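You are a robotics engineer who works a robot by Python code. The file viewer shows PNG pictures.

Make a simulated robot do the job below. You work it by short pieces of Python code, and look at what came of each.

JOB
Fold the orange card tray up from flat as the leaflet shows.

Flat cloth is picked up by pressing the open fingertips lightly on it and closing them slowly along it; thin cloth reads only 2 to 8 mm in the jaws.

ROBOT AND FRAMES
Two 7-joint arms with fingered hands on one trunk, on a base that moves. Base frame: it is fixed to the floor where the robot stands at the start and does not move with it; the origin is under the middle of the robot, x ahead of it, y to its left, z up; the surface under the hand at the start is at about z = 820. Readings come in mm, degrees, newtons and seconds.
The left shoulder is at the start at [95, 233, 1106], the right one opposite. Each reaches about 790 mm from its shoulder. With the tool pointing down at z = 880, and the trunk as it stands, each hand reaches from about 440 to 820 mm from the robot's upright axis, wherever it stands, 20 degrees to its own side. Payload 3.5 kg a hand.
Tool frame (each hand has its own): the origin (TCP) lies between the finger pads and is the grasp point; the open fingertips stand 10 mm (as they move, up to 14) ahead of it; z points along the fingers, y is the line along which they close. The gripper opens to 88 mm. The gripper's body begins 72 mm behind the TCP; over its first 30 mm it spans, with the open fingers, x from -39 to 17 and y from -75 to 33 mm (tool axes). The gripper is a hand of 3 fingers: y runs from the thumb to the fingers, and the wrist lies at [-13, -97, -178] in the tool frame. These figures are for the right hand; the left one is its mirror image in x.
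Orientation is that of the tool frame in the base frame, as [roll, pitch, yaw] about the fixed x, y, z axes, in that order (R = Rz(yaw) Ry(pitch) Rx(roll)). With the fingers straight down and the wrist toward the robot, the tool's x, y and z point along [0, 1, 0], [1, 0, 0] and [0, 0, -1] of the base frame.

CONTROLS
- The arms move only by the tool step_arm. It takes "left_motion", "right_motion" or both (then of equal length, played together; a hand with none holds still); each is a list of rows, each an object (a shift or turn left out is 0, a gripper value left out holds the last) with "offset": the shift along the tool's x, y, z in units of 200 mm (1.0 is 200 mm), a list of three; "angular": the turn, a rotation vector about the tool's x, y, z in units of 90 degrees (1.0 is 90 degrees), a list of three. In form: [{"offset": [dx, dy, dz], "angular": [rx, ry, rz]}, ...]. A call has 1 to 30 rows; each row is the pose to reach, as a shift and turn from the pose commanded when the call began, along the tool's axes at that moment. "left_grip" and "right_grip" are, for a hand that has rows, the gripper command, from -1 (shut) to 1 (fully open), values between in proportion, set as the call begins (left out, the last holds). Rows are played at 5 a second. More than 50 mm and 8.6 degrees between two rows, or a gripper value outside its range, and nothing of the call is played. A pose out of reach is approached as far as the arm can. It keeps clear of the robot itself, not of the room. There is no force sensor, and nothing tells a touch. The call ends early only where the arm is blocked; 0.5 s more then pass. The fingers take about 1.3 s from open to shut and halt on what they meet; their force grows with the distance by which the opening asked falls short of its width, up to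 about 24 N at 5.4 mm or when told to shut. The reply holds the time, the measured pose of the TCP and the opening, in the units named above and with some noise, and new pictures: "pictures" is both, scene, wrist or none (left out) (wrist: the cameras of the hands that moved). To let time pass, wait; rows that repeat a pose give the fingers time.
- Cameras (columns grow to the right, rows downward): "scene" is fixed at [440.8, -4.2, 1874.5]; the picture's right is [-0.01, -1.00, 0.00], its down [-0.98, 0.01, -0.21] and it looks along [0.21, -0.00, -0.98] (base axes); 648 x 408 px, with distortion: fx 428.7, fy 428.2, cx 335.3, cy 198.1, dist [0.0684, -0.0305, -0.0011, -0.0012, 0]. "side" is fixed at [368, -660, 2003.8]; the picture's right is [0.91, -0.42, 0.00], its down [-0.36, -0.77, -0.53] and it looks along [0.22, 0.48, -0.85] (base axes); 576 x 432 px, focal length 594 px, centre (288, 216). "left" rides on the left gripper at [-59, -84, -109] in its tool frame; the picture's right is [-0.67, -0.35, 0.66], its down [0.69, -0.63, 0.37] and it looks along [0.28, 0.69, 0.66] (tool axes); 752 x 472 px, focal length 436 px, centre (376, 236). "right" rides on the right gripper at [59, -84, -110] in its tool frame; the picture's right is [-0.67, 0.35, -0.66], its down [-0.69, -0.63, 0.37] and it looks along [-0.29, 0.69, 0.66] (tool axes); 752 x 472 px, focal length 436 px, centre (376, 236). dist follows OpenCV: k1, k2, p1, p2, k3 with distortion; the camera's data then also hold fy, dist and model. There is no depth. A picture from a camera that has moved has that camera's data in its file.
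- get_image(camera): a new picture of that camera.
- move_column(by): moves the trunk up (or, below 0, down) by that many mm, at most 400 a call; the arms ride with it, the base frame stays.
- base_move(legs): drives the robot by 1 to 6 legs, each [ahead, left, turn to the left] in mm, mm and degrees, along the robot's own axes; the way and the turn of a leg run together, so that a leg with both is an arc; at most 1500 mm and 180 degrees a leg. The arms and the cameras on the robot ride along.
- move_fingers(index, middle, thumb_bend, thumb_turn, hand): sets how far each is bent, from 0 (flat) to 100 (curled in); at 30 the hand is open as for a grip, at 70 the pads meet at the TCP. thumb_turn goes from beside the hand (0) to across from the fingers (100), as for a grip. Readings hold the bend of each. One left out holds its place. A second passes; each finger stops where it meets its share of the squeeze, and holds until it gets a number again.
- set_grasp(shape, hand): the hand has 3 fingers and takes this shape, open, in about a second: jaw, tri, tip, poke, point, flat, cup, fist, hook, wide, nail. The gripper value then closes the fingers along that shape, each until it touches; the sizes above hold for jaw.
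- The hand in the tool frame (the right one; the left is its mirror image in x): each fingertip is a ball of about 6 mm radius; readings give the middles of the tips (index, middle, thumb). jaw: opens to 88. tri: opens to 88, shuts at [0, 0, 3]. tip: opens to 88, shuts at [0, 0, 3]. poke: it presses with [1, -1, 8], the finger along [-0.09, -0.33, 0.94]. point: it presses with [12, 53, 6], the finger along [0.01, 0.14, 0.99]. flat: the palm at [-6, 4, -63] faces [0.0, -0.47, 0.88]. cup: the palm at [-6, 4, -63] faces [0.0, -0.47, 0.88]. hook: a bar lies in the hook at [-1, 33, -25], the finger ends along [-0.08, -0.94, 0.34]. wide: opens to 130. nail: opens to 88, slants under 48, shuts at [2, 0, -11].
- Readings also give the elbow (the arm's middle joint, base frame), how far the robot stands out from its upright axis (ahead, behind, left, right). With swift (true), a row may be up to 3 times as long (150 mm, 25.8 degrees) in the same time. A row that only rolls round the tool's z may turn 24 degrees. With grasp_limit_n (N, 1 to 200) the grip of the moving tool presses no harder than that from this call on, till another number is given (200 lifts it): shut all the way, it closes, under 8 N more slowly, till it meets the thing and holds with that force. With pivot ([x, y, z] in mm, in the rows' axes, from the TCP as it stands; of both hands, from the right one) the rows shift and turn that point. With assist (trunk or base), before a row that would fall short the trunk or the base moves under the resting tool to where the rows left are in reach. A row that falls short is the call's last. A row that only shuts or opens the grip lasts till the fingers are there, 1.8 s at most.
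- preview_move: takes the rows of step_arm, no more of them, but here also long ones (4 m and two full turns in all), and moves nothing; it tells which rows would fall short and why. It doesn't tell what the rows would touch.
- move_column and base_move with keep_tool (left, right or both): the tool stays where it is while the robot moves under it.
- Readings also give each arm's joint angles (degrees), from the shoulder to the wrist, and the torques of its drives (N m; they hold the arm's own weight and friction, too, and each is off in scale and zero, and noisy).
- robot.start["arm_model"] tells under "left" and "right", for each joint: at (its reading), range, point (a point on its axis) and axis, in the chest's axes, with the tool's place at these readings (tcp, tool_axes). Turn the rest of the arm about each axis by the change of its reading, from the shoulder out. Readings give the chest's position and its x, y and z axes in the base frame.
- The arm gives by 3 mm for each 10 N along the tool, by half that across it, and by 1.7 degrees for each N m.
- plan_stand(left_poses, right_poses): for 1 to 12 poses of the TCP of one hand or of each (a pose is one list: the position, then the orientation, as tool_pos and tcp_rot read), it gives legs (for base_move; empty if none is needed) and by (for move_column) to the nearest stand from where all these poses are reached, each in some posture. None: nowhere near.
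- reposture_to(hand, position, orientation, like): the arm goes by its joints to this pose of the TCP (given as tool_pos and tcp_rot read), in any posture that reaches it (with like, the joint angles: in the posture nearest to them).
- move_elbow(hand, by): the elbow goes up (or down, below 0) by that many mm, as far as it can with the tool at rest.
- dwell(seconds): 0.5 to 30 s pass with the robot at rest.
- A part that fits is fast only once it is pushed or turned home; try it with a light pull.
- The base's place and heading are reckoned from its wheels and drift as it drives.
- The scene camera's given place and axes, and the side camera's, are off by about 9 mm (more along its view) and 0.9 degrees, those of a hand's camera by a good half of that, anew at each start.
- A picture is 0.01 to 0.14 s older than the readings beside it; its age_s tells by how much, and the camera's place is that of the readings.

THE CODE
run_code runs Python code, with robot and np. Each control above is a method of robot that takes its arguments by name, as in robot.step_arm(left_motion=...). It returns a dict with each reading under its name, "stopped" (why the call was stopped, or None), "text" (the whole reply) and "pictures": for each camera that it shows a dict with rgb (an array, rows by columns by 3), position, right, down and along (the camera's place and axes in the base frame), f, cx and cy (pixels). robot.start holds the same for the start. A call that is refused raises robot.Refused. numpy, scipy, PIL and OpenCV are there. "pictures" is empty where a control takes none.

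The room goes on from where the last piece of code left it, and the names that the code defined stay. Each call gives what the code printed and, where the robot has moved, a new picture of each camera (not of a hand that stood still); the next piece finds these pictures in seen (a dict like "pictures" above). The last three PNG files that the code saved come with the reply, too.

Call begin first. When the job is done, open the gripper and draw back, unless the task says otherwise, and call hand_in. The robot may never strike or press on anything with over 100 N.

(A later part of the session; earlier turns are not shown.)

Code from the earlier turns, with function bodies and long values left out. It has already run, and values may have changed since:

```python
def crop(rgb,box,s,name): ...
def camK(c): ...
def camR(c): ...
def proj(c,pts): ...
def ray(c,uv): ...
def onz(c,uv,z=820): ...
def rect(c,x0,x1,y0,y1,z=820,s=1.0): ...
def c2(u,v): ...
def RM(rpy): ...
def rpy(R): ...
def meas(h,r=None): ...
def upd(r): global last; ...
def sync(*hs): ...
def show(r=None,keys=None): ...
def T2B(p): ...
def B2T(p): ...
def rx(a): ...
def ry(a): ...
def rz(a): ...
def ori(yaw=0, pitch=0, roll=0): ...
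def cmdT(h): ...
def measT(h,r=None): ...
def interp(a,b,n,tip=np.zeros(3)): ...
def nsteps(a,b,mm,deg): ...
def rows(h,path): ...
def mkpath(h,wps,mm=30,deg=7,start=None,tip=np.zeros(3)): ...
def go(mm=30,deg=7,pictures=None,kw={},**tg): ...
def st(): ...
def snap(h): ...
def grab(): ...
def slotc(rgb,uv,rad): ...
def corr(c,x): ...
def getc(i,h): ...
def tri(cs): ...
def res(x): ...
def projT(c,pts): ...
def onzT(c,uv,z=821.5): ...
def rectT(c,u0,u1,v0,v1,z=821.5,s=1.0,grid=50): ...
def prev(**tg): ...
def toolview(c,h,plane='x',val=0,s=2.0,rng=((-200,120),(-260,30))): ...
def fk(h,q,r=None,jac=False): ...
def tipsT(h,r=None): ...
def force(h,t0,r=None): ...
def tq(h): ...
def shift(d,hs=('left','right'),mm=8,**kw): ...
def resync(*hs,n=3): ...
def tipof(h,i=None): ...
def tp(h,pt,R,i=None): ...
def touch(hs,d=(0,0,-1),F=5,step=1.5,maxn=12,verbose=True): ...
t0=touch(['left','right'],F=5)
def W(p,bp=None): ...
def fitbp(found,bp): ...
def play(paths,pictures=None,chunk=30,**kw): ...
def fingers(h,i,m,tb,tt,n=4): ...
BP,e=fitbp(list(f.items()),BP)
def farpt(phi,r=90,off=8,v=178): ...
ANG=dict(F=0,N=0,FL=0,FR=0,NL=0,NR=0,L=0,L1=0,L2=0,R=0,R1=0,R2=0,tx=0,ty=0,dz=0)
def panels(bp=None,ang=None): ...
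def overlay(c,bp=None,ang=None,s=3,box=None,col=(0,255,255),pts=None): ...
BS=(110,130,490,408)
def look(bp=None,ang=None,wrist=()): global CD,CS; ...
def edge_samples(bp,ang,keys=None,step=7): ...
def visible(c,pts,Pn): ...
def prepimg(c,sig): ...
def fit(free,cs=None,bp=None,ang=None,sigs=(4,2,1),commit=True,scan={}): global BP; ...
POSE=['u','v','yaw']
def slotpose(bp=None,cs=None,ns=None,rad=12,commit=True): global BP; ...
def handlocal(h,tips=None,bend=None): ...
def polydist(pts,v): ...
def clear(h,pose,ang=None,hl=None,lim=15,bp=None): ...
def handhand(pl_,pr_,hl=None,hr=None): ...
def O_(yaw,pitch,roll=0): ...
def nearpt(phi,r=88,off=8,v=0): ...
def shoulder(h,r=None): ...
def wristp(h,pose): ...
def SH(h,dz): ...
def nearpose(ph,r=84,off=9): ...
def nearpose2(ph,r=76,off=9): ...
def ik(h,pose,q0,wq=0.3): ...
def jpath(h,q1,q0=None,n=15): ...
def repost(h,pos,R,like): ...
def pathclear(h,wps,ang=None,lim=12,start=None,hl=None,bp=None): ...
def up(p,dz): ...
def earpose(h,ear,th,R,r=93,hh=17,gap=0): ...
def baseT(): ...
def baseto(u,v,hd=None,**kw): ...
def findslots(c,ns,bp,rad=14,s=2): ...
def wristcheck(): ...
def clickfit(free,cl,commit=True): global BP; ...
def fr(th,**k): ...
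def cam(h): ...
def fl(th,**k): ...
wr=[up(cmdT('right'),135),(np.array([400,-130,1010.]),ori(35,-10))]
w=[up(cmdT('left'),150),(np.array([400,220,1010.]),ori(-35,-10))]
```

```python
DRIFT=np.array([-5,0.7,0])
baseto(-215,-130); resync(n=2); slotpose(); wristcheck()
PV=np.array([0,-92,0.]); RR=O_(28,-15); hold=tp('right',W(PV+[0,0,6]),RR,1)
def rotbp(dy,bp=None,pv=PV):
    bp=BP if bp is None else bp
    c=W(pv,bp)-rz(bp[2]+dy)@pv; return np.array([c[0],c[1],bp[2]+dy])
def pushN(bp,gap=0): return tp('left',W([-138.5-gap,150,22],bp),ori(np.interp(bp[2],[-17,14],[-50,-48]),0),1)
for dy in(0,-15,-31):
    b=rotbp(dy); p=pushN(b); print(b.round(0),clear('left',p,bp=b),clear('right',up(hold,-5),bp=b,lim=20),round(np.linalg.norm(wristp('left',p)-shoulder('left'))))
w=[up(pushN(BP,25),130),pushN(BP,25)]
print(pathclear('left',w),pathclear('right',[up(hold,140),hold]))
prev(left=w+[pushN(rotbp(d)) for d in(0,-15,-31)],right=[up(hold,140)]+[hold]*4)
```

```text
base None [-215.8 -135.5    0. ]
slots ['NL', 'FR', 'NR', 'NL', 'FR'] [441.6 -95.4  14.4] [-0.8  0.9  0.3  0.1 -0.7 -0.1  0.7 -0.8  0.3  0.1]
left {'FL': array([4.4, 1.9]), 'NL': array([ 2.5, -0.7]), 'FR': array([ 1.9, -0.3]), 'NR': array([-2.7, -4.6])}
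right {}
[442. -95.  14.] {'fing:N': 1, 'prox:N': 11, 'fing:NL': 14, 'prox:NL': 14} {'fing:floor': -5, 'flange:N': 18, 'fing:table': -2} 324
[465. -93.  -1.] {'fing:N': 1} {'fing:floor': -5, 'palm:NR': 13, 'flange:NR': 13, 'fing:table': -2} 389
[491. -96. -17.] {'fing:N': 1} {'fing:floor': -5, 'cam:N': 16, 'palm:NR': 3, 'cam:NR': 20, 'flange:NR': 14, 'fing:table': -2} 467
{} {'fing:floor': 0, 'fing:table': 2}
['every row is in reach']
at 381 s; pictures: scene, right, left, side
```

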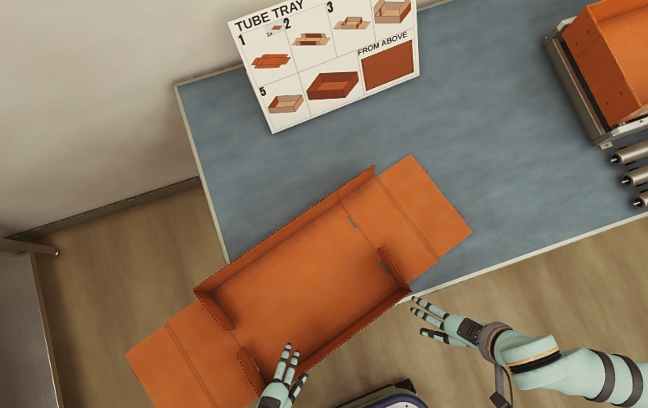

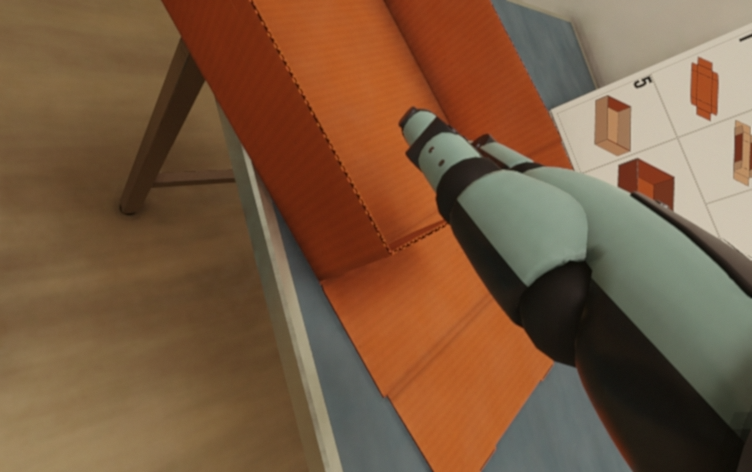

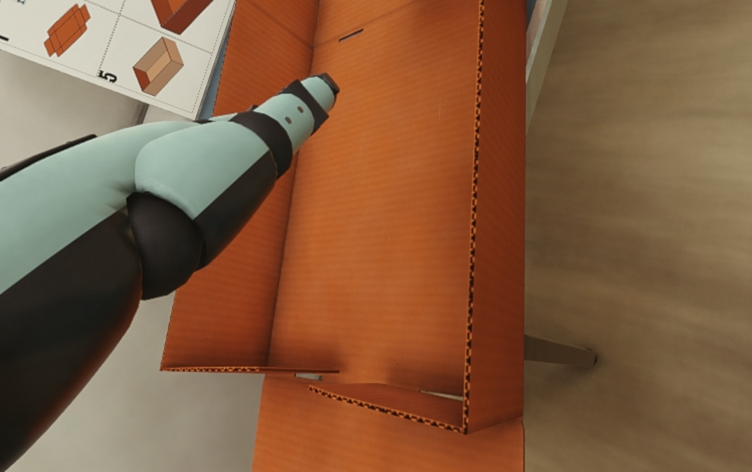

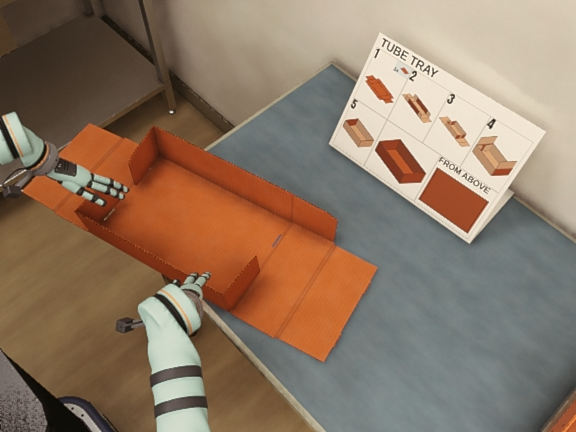

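```python
DRIFT=np.array([-3,0.7,0]); slotpose()
PV=np.array([3,-85,0.]); RR=O_(25,-20); hold=tp('right',W(PV+[0,0,6]),RR,1)
w=[up(pushN(BP,25),130),pushN(BP,25)]
go(left=w,right=[up(hold,140),up(hold,10)]); resync(n=2); go(right=up(hold,4))
t0.update(touch(['right'],F=3.5,verbose=False))
h0=cmdT('right'); tipR=h0[0]+h0[1]@tipof('right',1); y0=BP[2]
def pivpose(dy):
    R=rz(dy*0.7)@h0[1]; return (tipR-R@tipof('right',1),R)
go(mm=6,left=pushN(BP,0))
for k in range(3):
    tgt=[4,-7,-17][k]; b0=BP.copy(); ds=np.linspace(0,tgt-b0[2],9)[1:]
    play({'left':[pushN(rotbp(d,b0,PV)) for d in ds],'right':[pivpose(b0[2]+d-y0) for d in ds]})
    slotpose(bp=rotbp(ds[-1],b0,PV),rad=18); print(clear('right',measT('right'),lim=12),clear('left',measT('left'),lim=12))
look(); st()
```

```text
slots ['NL', 'FR', 'NR', 'NL', 'FR'] [443.6 -95.5  14.4] [-0.8  0.9  0.3 -0.3 -0.3  0.   0.7 -0.8  0.1  0.2]
slots ['NL', 'FR', 'FL', 'NL', 'FR', 'NR'] [459.7 -91.2   4.7] [ -0.7   1.1  -0.3  -0.  -12.1  -0.9   1.   -0.8   0.2   0.5  18.9  13. ]
{'fing:floor': -1, 'fing:table': 1} {'fing:N': 1}
slots ['NL', 'FR', 'FL', 'NL', 'FR'] [476.3 -91.4  -7.9] [-0.3  0.8 -0.1 -0.4 -0.4  0.   3.  -1.6  0.1  0.5]
{'fing:floor': -1, 'fing:table': 2} {'fing:N': 1}
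slots ['NL', 'FR', 'FL', 'FR'] [493.1 -93.9 -15.1] [ 0.4  0.8 -0.2 -0.3 -0.6 -0.4  0.4  0. ]
{'fing:floor': -2, 'fing:table': 1} {'fing:N': 2}
t 398.2 base [-154.5, -202.4, 20.5] trunk [-191.0, 264.0] chest [-186. -132. 1110.]
left T [335.7 155.1 828.2] err [-0.   2.2  1.7] [-0.1  0.2 -0.3] q [43.4, 64.0, -31.3, 92.9, 104.3, -68.8, -7.2] elb [  17.  349. 1007.] bend [0.0, 0.0, 70.0, 0.0]
right T [ 382.8 -193.9  839.8] err [0.4 0.2 0.9] [ 0.3 -1.4  0.2] q [86.0, 35.0, -72.3, 73.0, 94.8, -83.2, 64.1] elb [ 164. -433. 1074.] bend [1.0, 0.0, 70.0, 0.0]
at 398 s; pictures: scene, right, left, side, a.png, b.png
```

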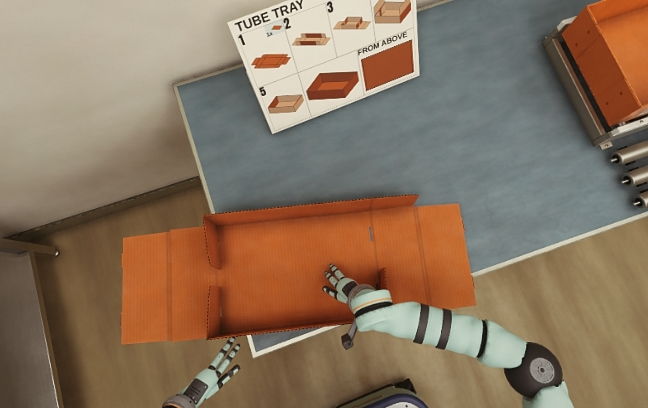

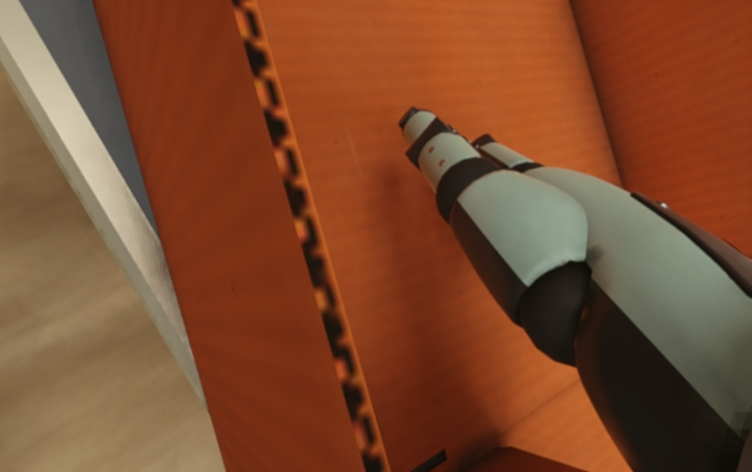

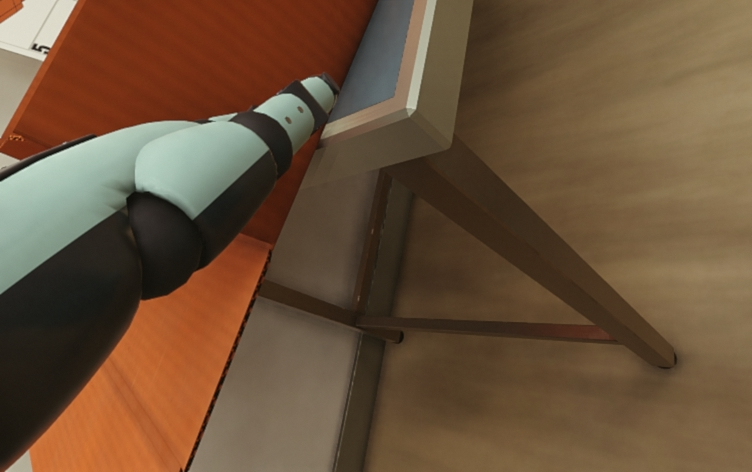

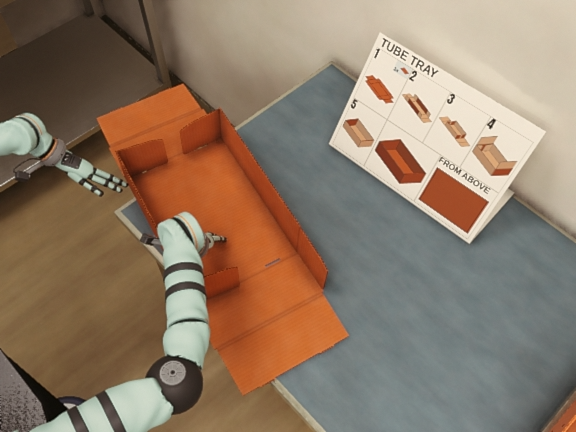

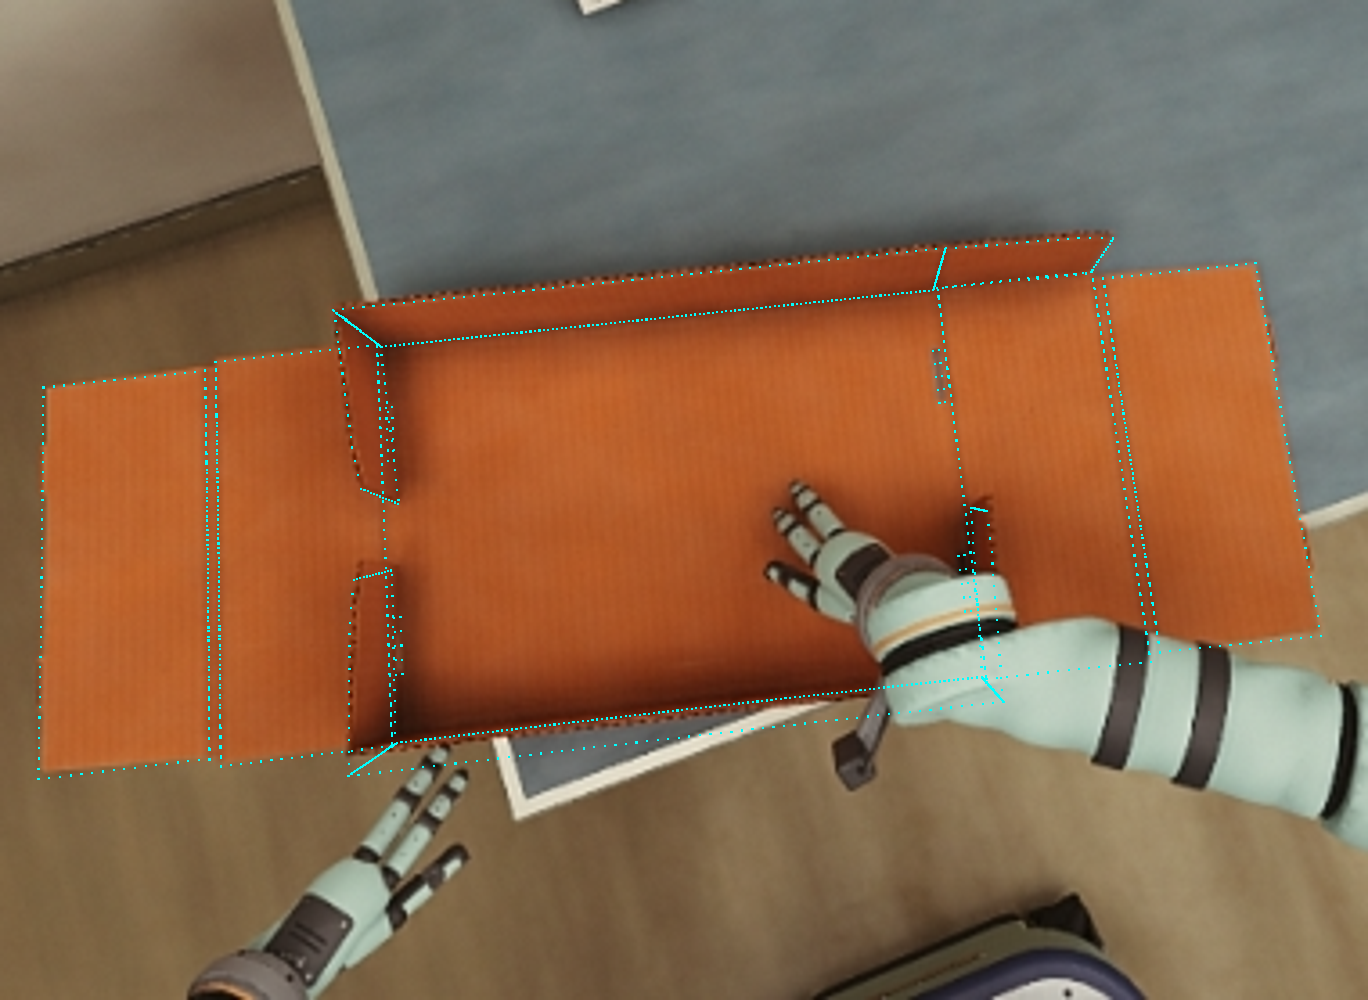

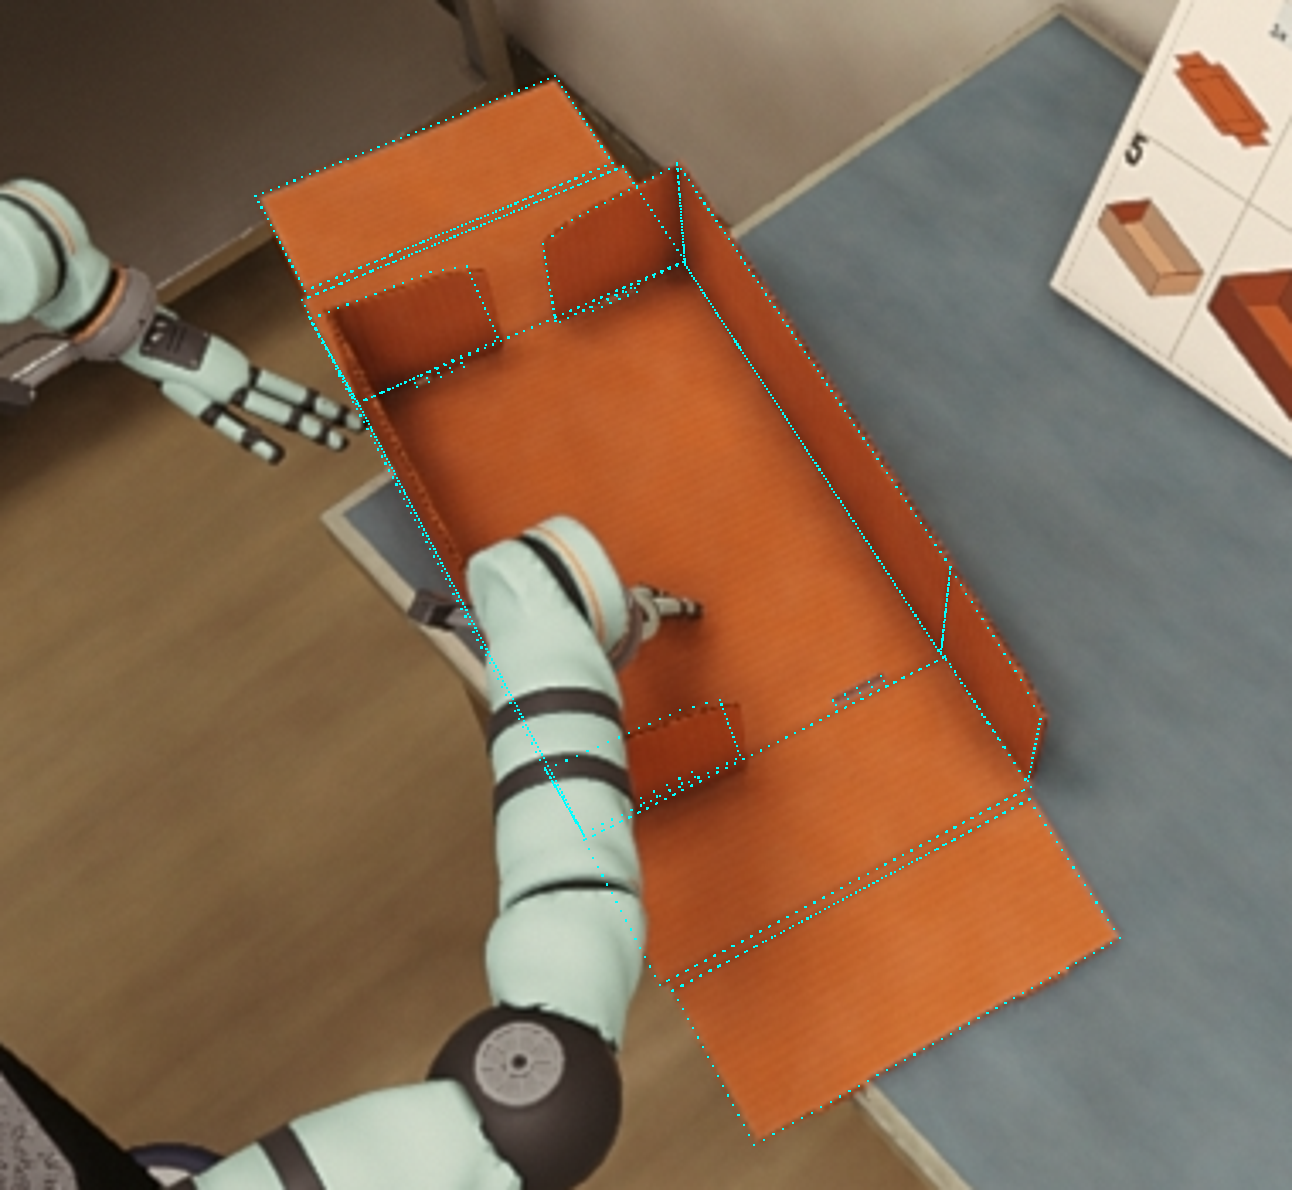

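```python
go(mm=8,left=pushN(BP,25)); shift([0,0,18],['right'],mm=5)
wr=[up(cmdT('right'),135),(np.array([330,-330,1010.]),ori(35,-10))]; w=[up(cmdT('left'),170),(np.array([330,60,1010.]),ori(-35,-10))]
print(pathclear('left',w),pathclear('right',wr))
def fr(th,**k): return earpose('right','FR',th,O_(np.interp(th,[0,30,135],[108,105,82]),0),r=np.interp(th,[0,40],[86,92]),gap=np.interp(th,[0,40,70],[14,6,0])+k.get('gap',0))
if prev(left=w,right=wr):
    go(left=w,right=wr); baseto(-75,-320); resync(n=2); st(); slotpose(rad=16); wristcheck()
    RL=O_(-48,-15); hold=tp('left',W([12,-85,6]),RL,1)
    print(clear('left',up(hold,-5),dict(FR=135),lim=20))
    for th in(0,20,45,90,115,135):
        p=fr(th); print(th,clear('right',p,dict(FR=th)),handhand(hold,p),round(np.linalg.norm(wristp('right',p)-shoulder('right'))))
    w=[up(fr(0,gap=12),135),fr(0,gap=12)]
    print(pathclear('right',w),pathclear('left',[up(hold,135),hold]))
    prev(right=w+[fr(th) for th in(0,45,90,135)],left=[up(hold,135)]+[hold]*5)
look()
```

```text
{} {}
['every row is in reach']
base None [ -76.7 -316.3   -0.2]
t 406.7 base [38.7, -323.0, 20.3] trunk [-192.0, 263.0] chest [ -48. -318. 1113.]
left T [ 469.7 -126.7 1009.7] err [ 0.2 -0.  -0.2] [ 0. -0. -0.] q [79.8, 65.8, -46.6, 101.2, 113.8, -96.6, 46.6] elb [ 233.  122. 1121.] bend [0.0, 0.0, 70.0, 0.0]
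right T [ 466.5 -520.  1010.4] err [ 0.3 -0.  -0.2] [-0.   0.   0.1] q [85.6, 69.7, -56.0, 101.4, 115.0, -88.6, 43.1] elb [ 220. -768. 1148.] bend [1.0, 0.0, 70.0, 0.0]
slots ['NL', 'FR', 'NR', 'FR'] [492.6 -93.6 -15.3] [ 0.1  0.7 -0.2 -0.3 -0.2 -0.3  0.4  0. ]
left {'FR': array([ 1.9, -3.4])}
right {'FR': array([ 0.6, -2.5]), 'NR': array([-5.7, -6.5])}
{'fing:floor': -5, 'cam:N': 18, 'fing:table': -2}
0 {'fing:FR': 1, 'prox:FR': 12, 'fing:table': 14} (225, 'fing', 'fing') 604
20 {'fing:FR': 2, 'fing:R': 11, 'fing:table': 14} (210, 'fing', 'fing') 563
45 {'fing:FR': 5, 'fing:R': 11, 'fing:table': 14} (179, 'fing', 'fing') 513
90 {'fing:floor': 12, 'fing:FR': 3, 'fing:R': 11, 'fing:table': 14} (104, 'fing', 'fing') 471
115 {'fing:floor': 11, 'fing:FR': 3, 'thumb:NR': 14, 'fing:table': 14} (69, 'fing', 'fing') 477
135 {'fing:floor': 11, 'fing:FR': 4, 'fing:table': 14} (49, 'fing', 'fing') 493
{'fing:FR': 10} {'fing:floor': 0, 'fing:table': 2}
['right hand would fall short: row 2 (row 2: the arm is stretched; short by 22.0 mm and 0.0 degrees; another posture of the arm reaches the last pose; with assist the robot looks for a place from which the rows are in reach)']
at 407 s; pictures: scene, right, left, side, a.png, b.png
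```

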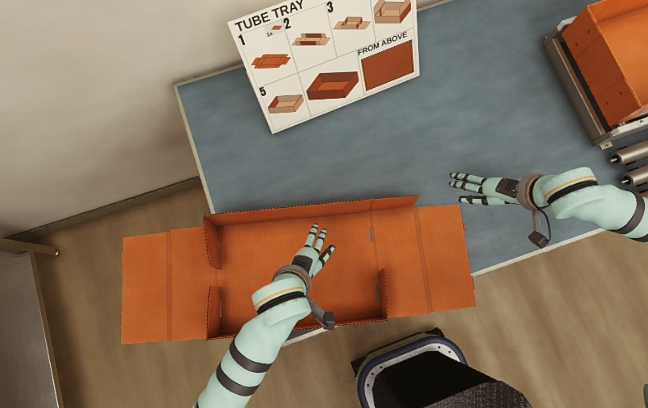

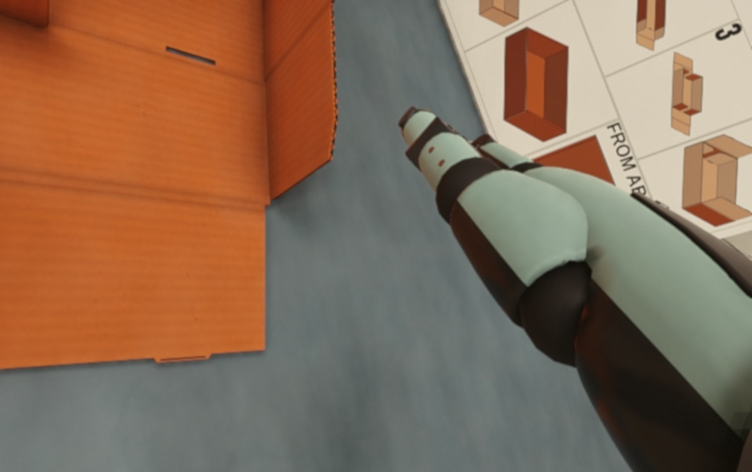

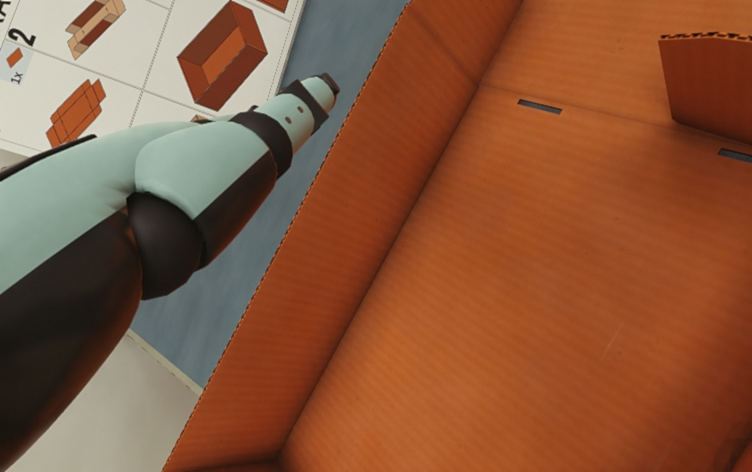

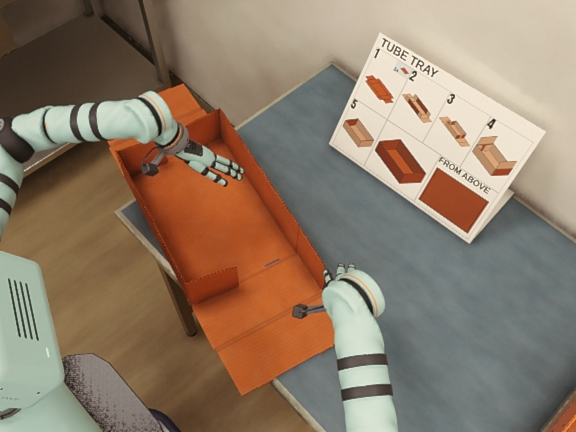

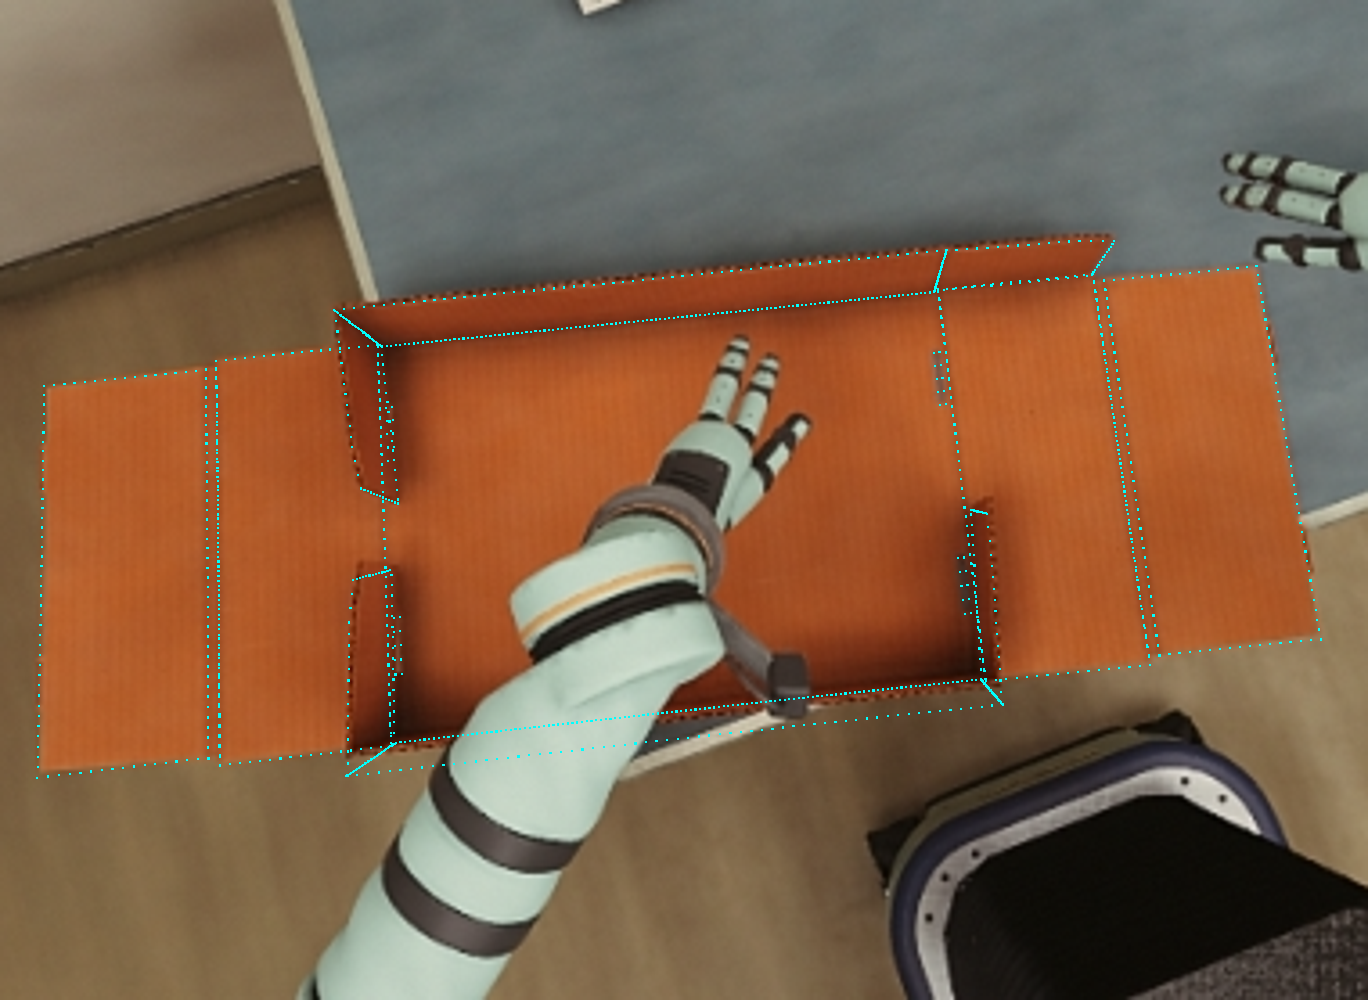

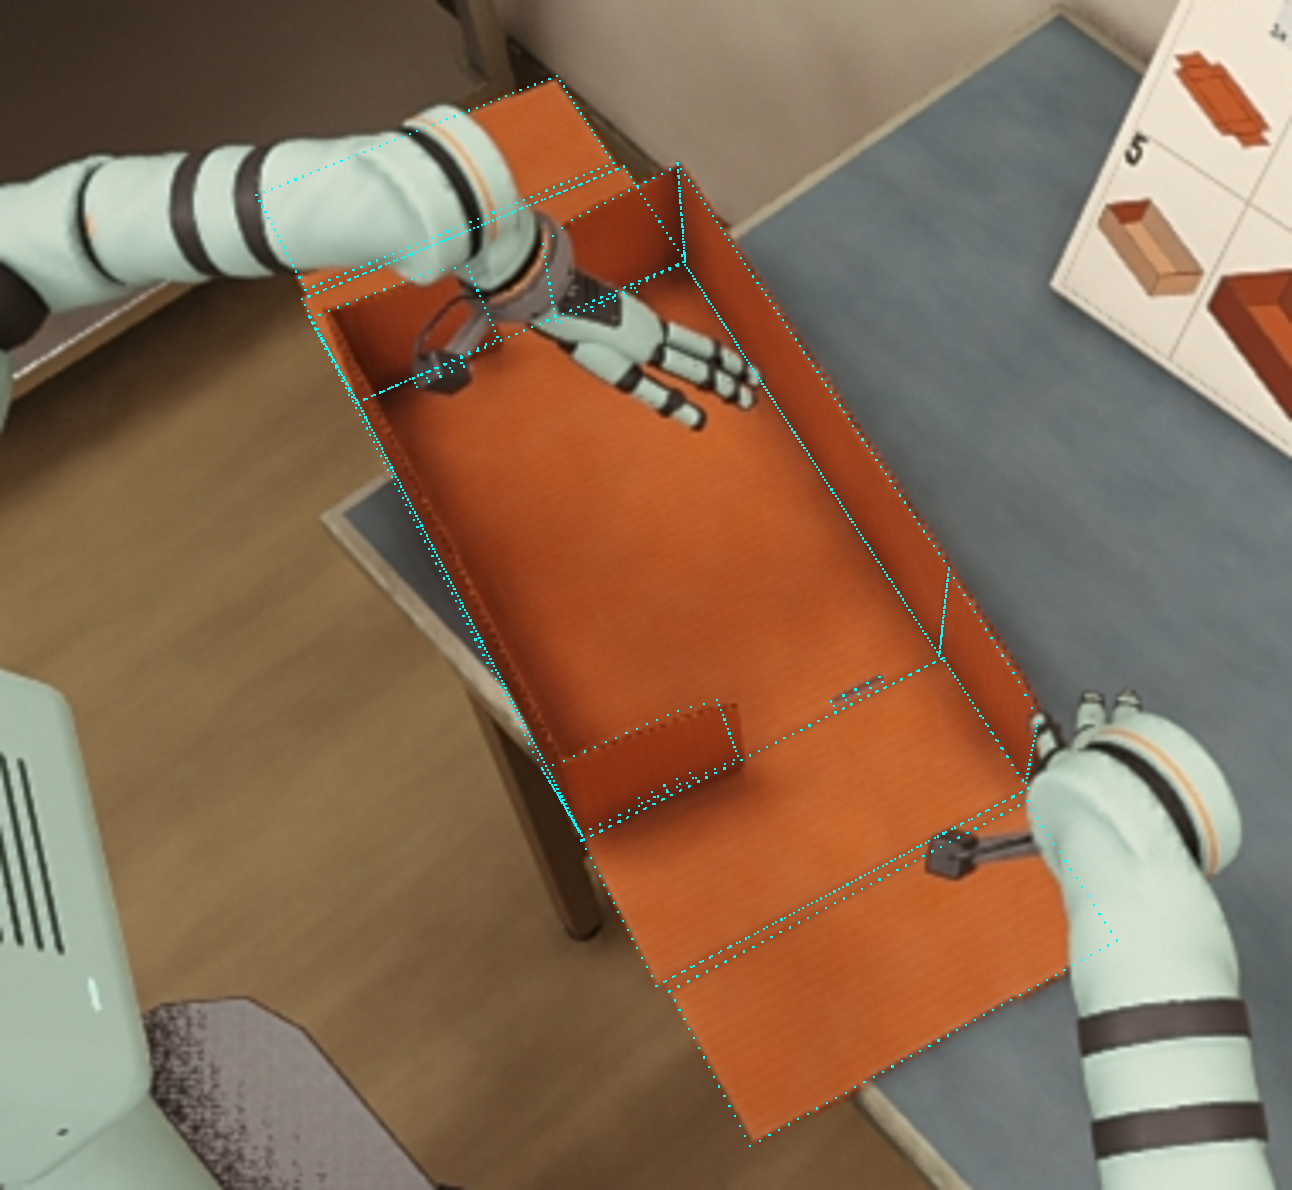

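```python
ANG.update(N=92.5,NR=86); DRIFT=np.array([-2,-2,0.])
upd(robot.move_column(by=-70,keep_tool='both')); resync(n=2); slotpose()
hold=tp('left',W([12,-85,6]),RL,1); w=[up(fr(0,gap=12),135),up(fr(0,gap=12),20)]
if prev(right=w+[fr(0,gap=12)]+[fr(th) for th in(0,45,90,135)],left=[up(hold,135)]+[hold]*6):
    go(right=w,left=[up(hold,135),up(hold,10)]); resync(n=2); go(right=fr(0,gap=10),left=up(hold,4))
    t0.update(touch(['left'],F=9,verbose=False)); slotpose()
    go(mm=6,right=[fr(th) for th in range(0,46,5)]); st(); print(tipsT('right'))
    slotpose(); fit(['FR'],scan={'FR':(20,60,1)},sigs=(1.5,1)); look()
```

```text
slots ['NL', 'FR', 'NR', 'FR'] [493.6 -96.4 -15.3] [ 0.   0.7 -0.6 -0.5 -0.  -0.3  0.6  0.2]
['every row is in reach']
slots ['NL', 'FR', 'NR', 'FL', 'FR'] [493.8 -97.4 -15.1] [ 0.4  0.6  0.1 -0.5 -0.4 -0.2 -0.4 -0.3  0.3  0.5]
t 425.5 base [38.6, -323.0, 20.3] trunk [-122.0, 333.0] chest [ -17. -318. 1036.]
left T [ 432.9 -108.4  832.4] err [-1.4 -3.7  7. ] [-1.2 -1.   0. ] q [63.9, 68.8, -37.2, 111.9, 114.3, -93.2, 17.5] elb [224. 152. 980.] bend [0.0, 0.0, 70.0, 0.0]
right T [ 483.3 -459.8  823.4] err [0.9 1.1 0.6] [ 0.1 -0.3  0. ] q [69.8, 54.0, -40.0, 92.2, 123.3, -89.2, -16.5] elb [ 267. -734.  950.] bend [1.0, 0.0, 70.0, 0.0]
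[[ 478.46118965 -379.07560502  843.89009558]
 [ 497.07002033 -371.45762854  839.30012226]
 [ 452.09602697 -409.7002215   863.40601374]]
slots ['FR', 'NR', 'FL', 'FR'] [496.7 -97.2 -16.3] [ 0.  -1.2 -0.1  2.2 -0.2  0.3  0.3 -0.3]
fit [496.7 -97.2 -16.3] {'FR': 44.1}
at 426 s; pictures: scene, right, left, side, a.png, b.png
```

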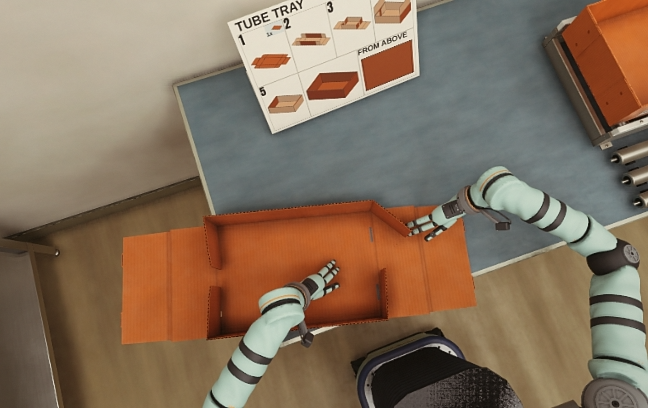

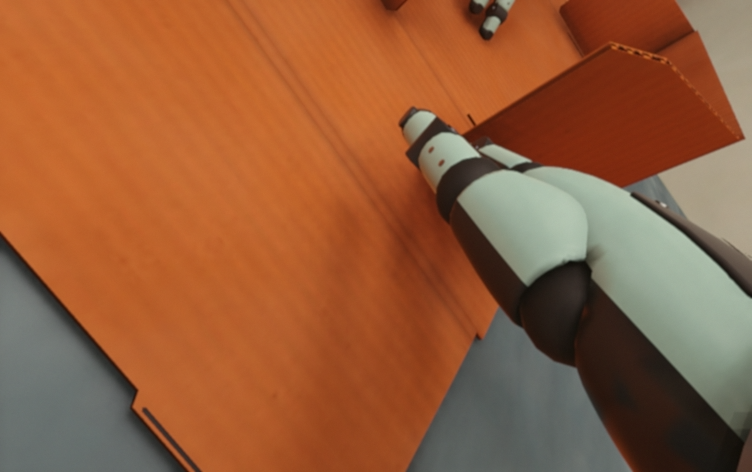

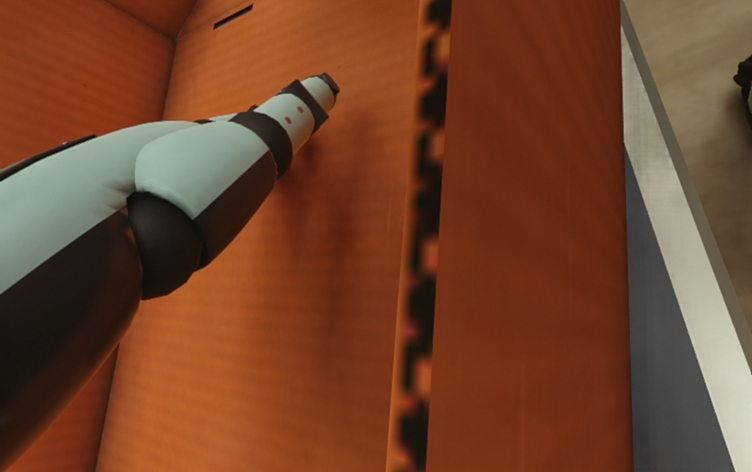

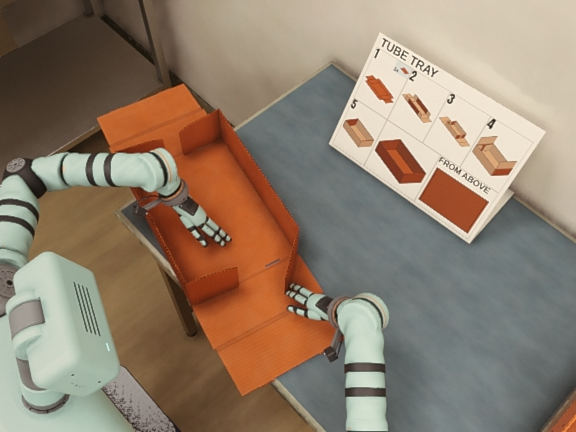

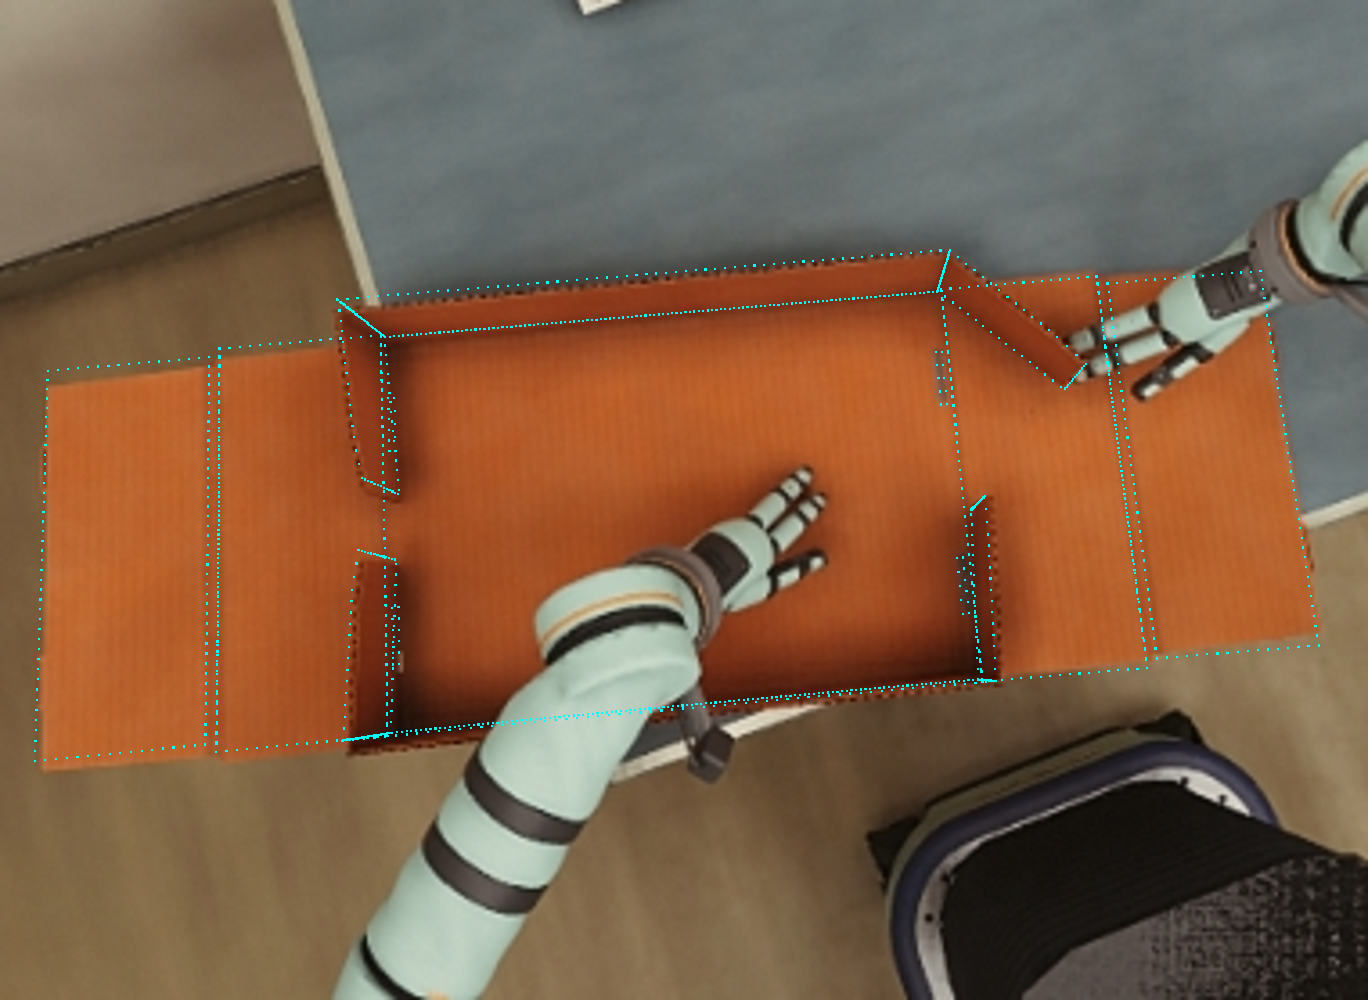

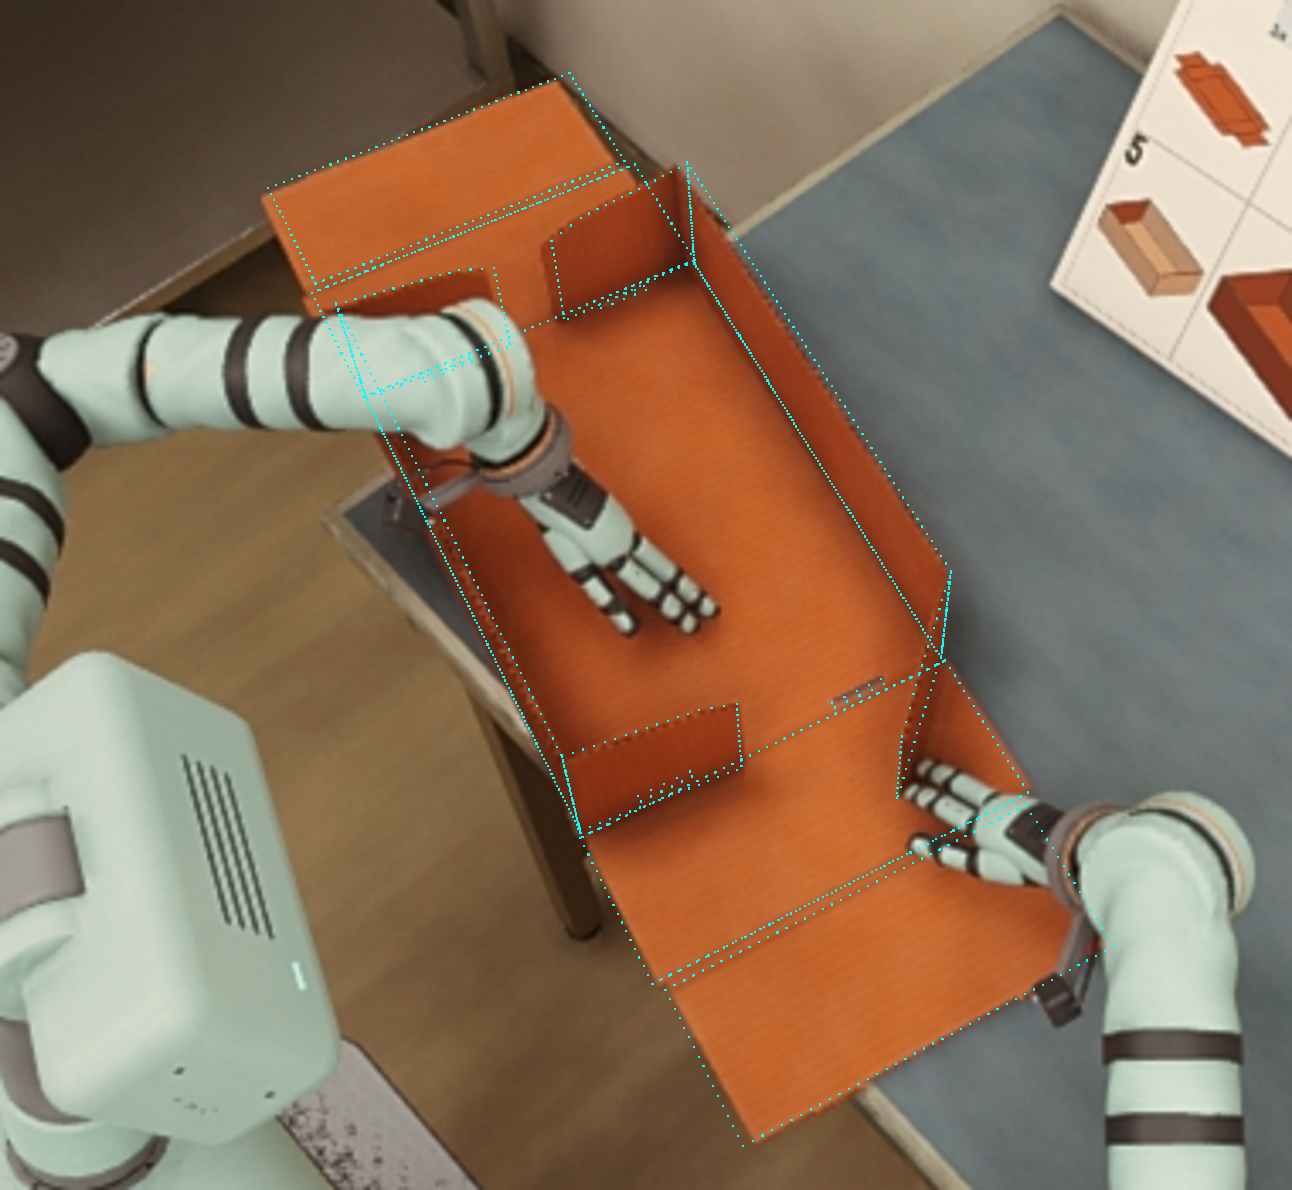

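```python
BP=np.array([493.7,-97,-15.2])
go(mm=7,right=[fr(th) for th in list(range(50,131,5))+[132]]); st()
fit(POSE+['FR'],ang=dict(FR=131),sigs=(1,)); overlay(cam('scene'),s=3.6,box=BS).save('c.png')
go(mm=9,right=[fr(th) for th in range(125,64,-5)]); upd(robot.dwell(seconds=1))
fit(POSE+['FR'],ang=dict(FR=90),scan={'FR':(80,102,1)},sigs=(1,)); look()
```

```text
t 434.0 base [38.7, -323.0, 20.3] trunk [-122.0, 333.0] chest [ -17. -318. 1036.]
left T [ 432.  -106.9  832.7] err [-2.2 -2.2  7.3] [-1.  -0.9 -0.3] q [64.0, 68.8, -37.3, 111.8, 114.4, -93.4, 17.5] elb [224. 152. 980.] bend [0.0, 0.0, 70.0, 0.0]
right T [ 468.  -320.5  822.4] err [-1.4  0.3 -0.4] [-0.2 -0.1 -0.1] q [78.1, 40.7, -50.6, 99.3, 95.1, -78.6, 22.2] elb [ 304. -664.  944.] bend [0.0, 1.0, 70.0, 0.0]
fit [493.7 -96.3 -15.2] {'FR': 130.6}
fit [493.  -98.  -15.2] {'FR': 92.7}
at 439 s; pictures: scene, right, side, c.png, a.png, b.png
```

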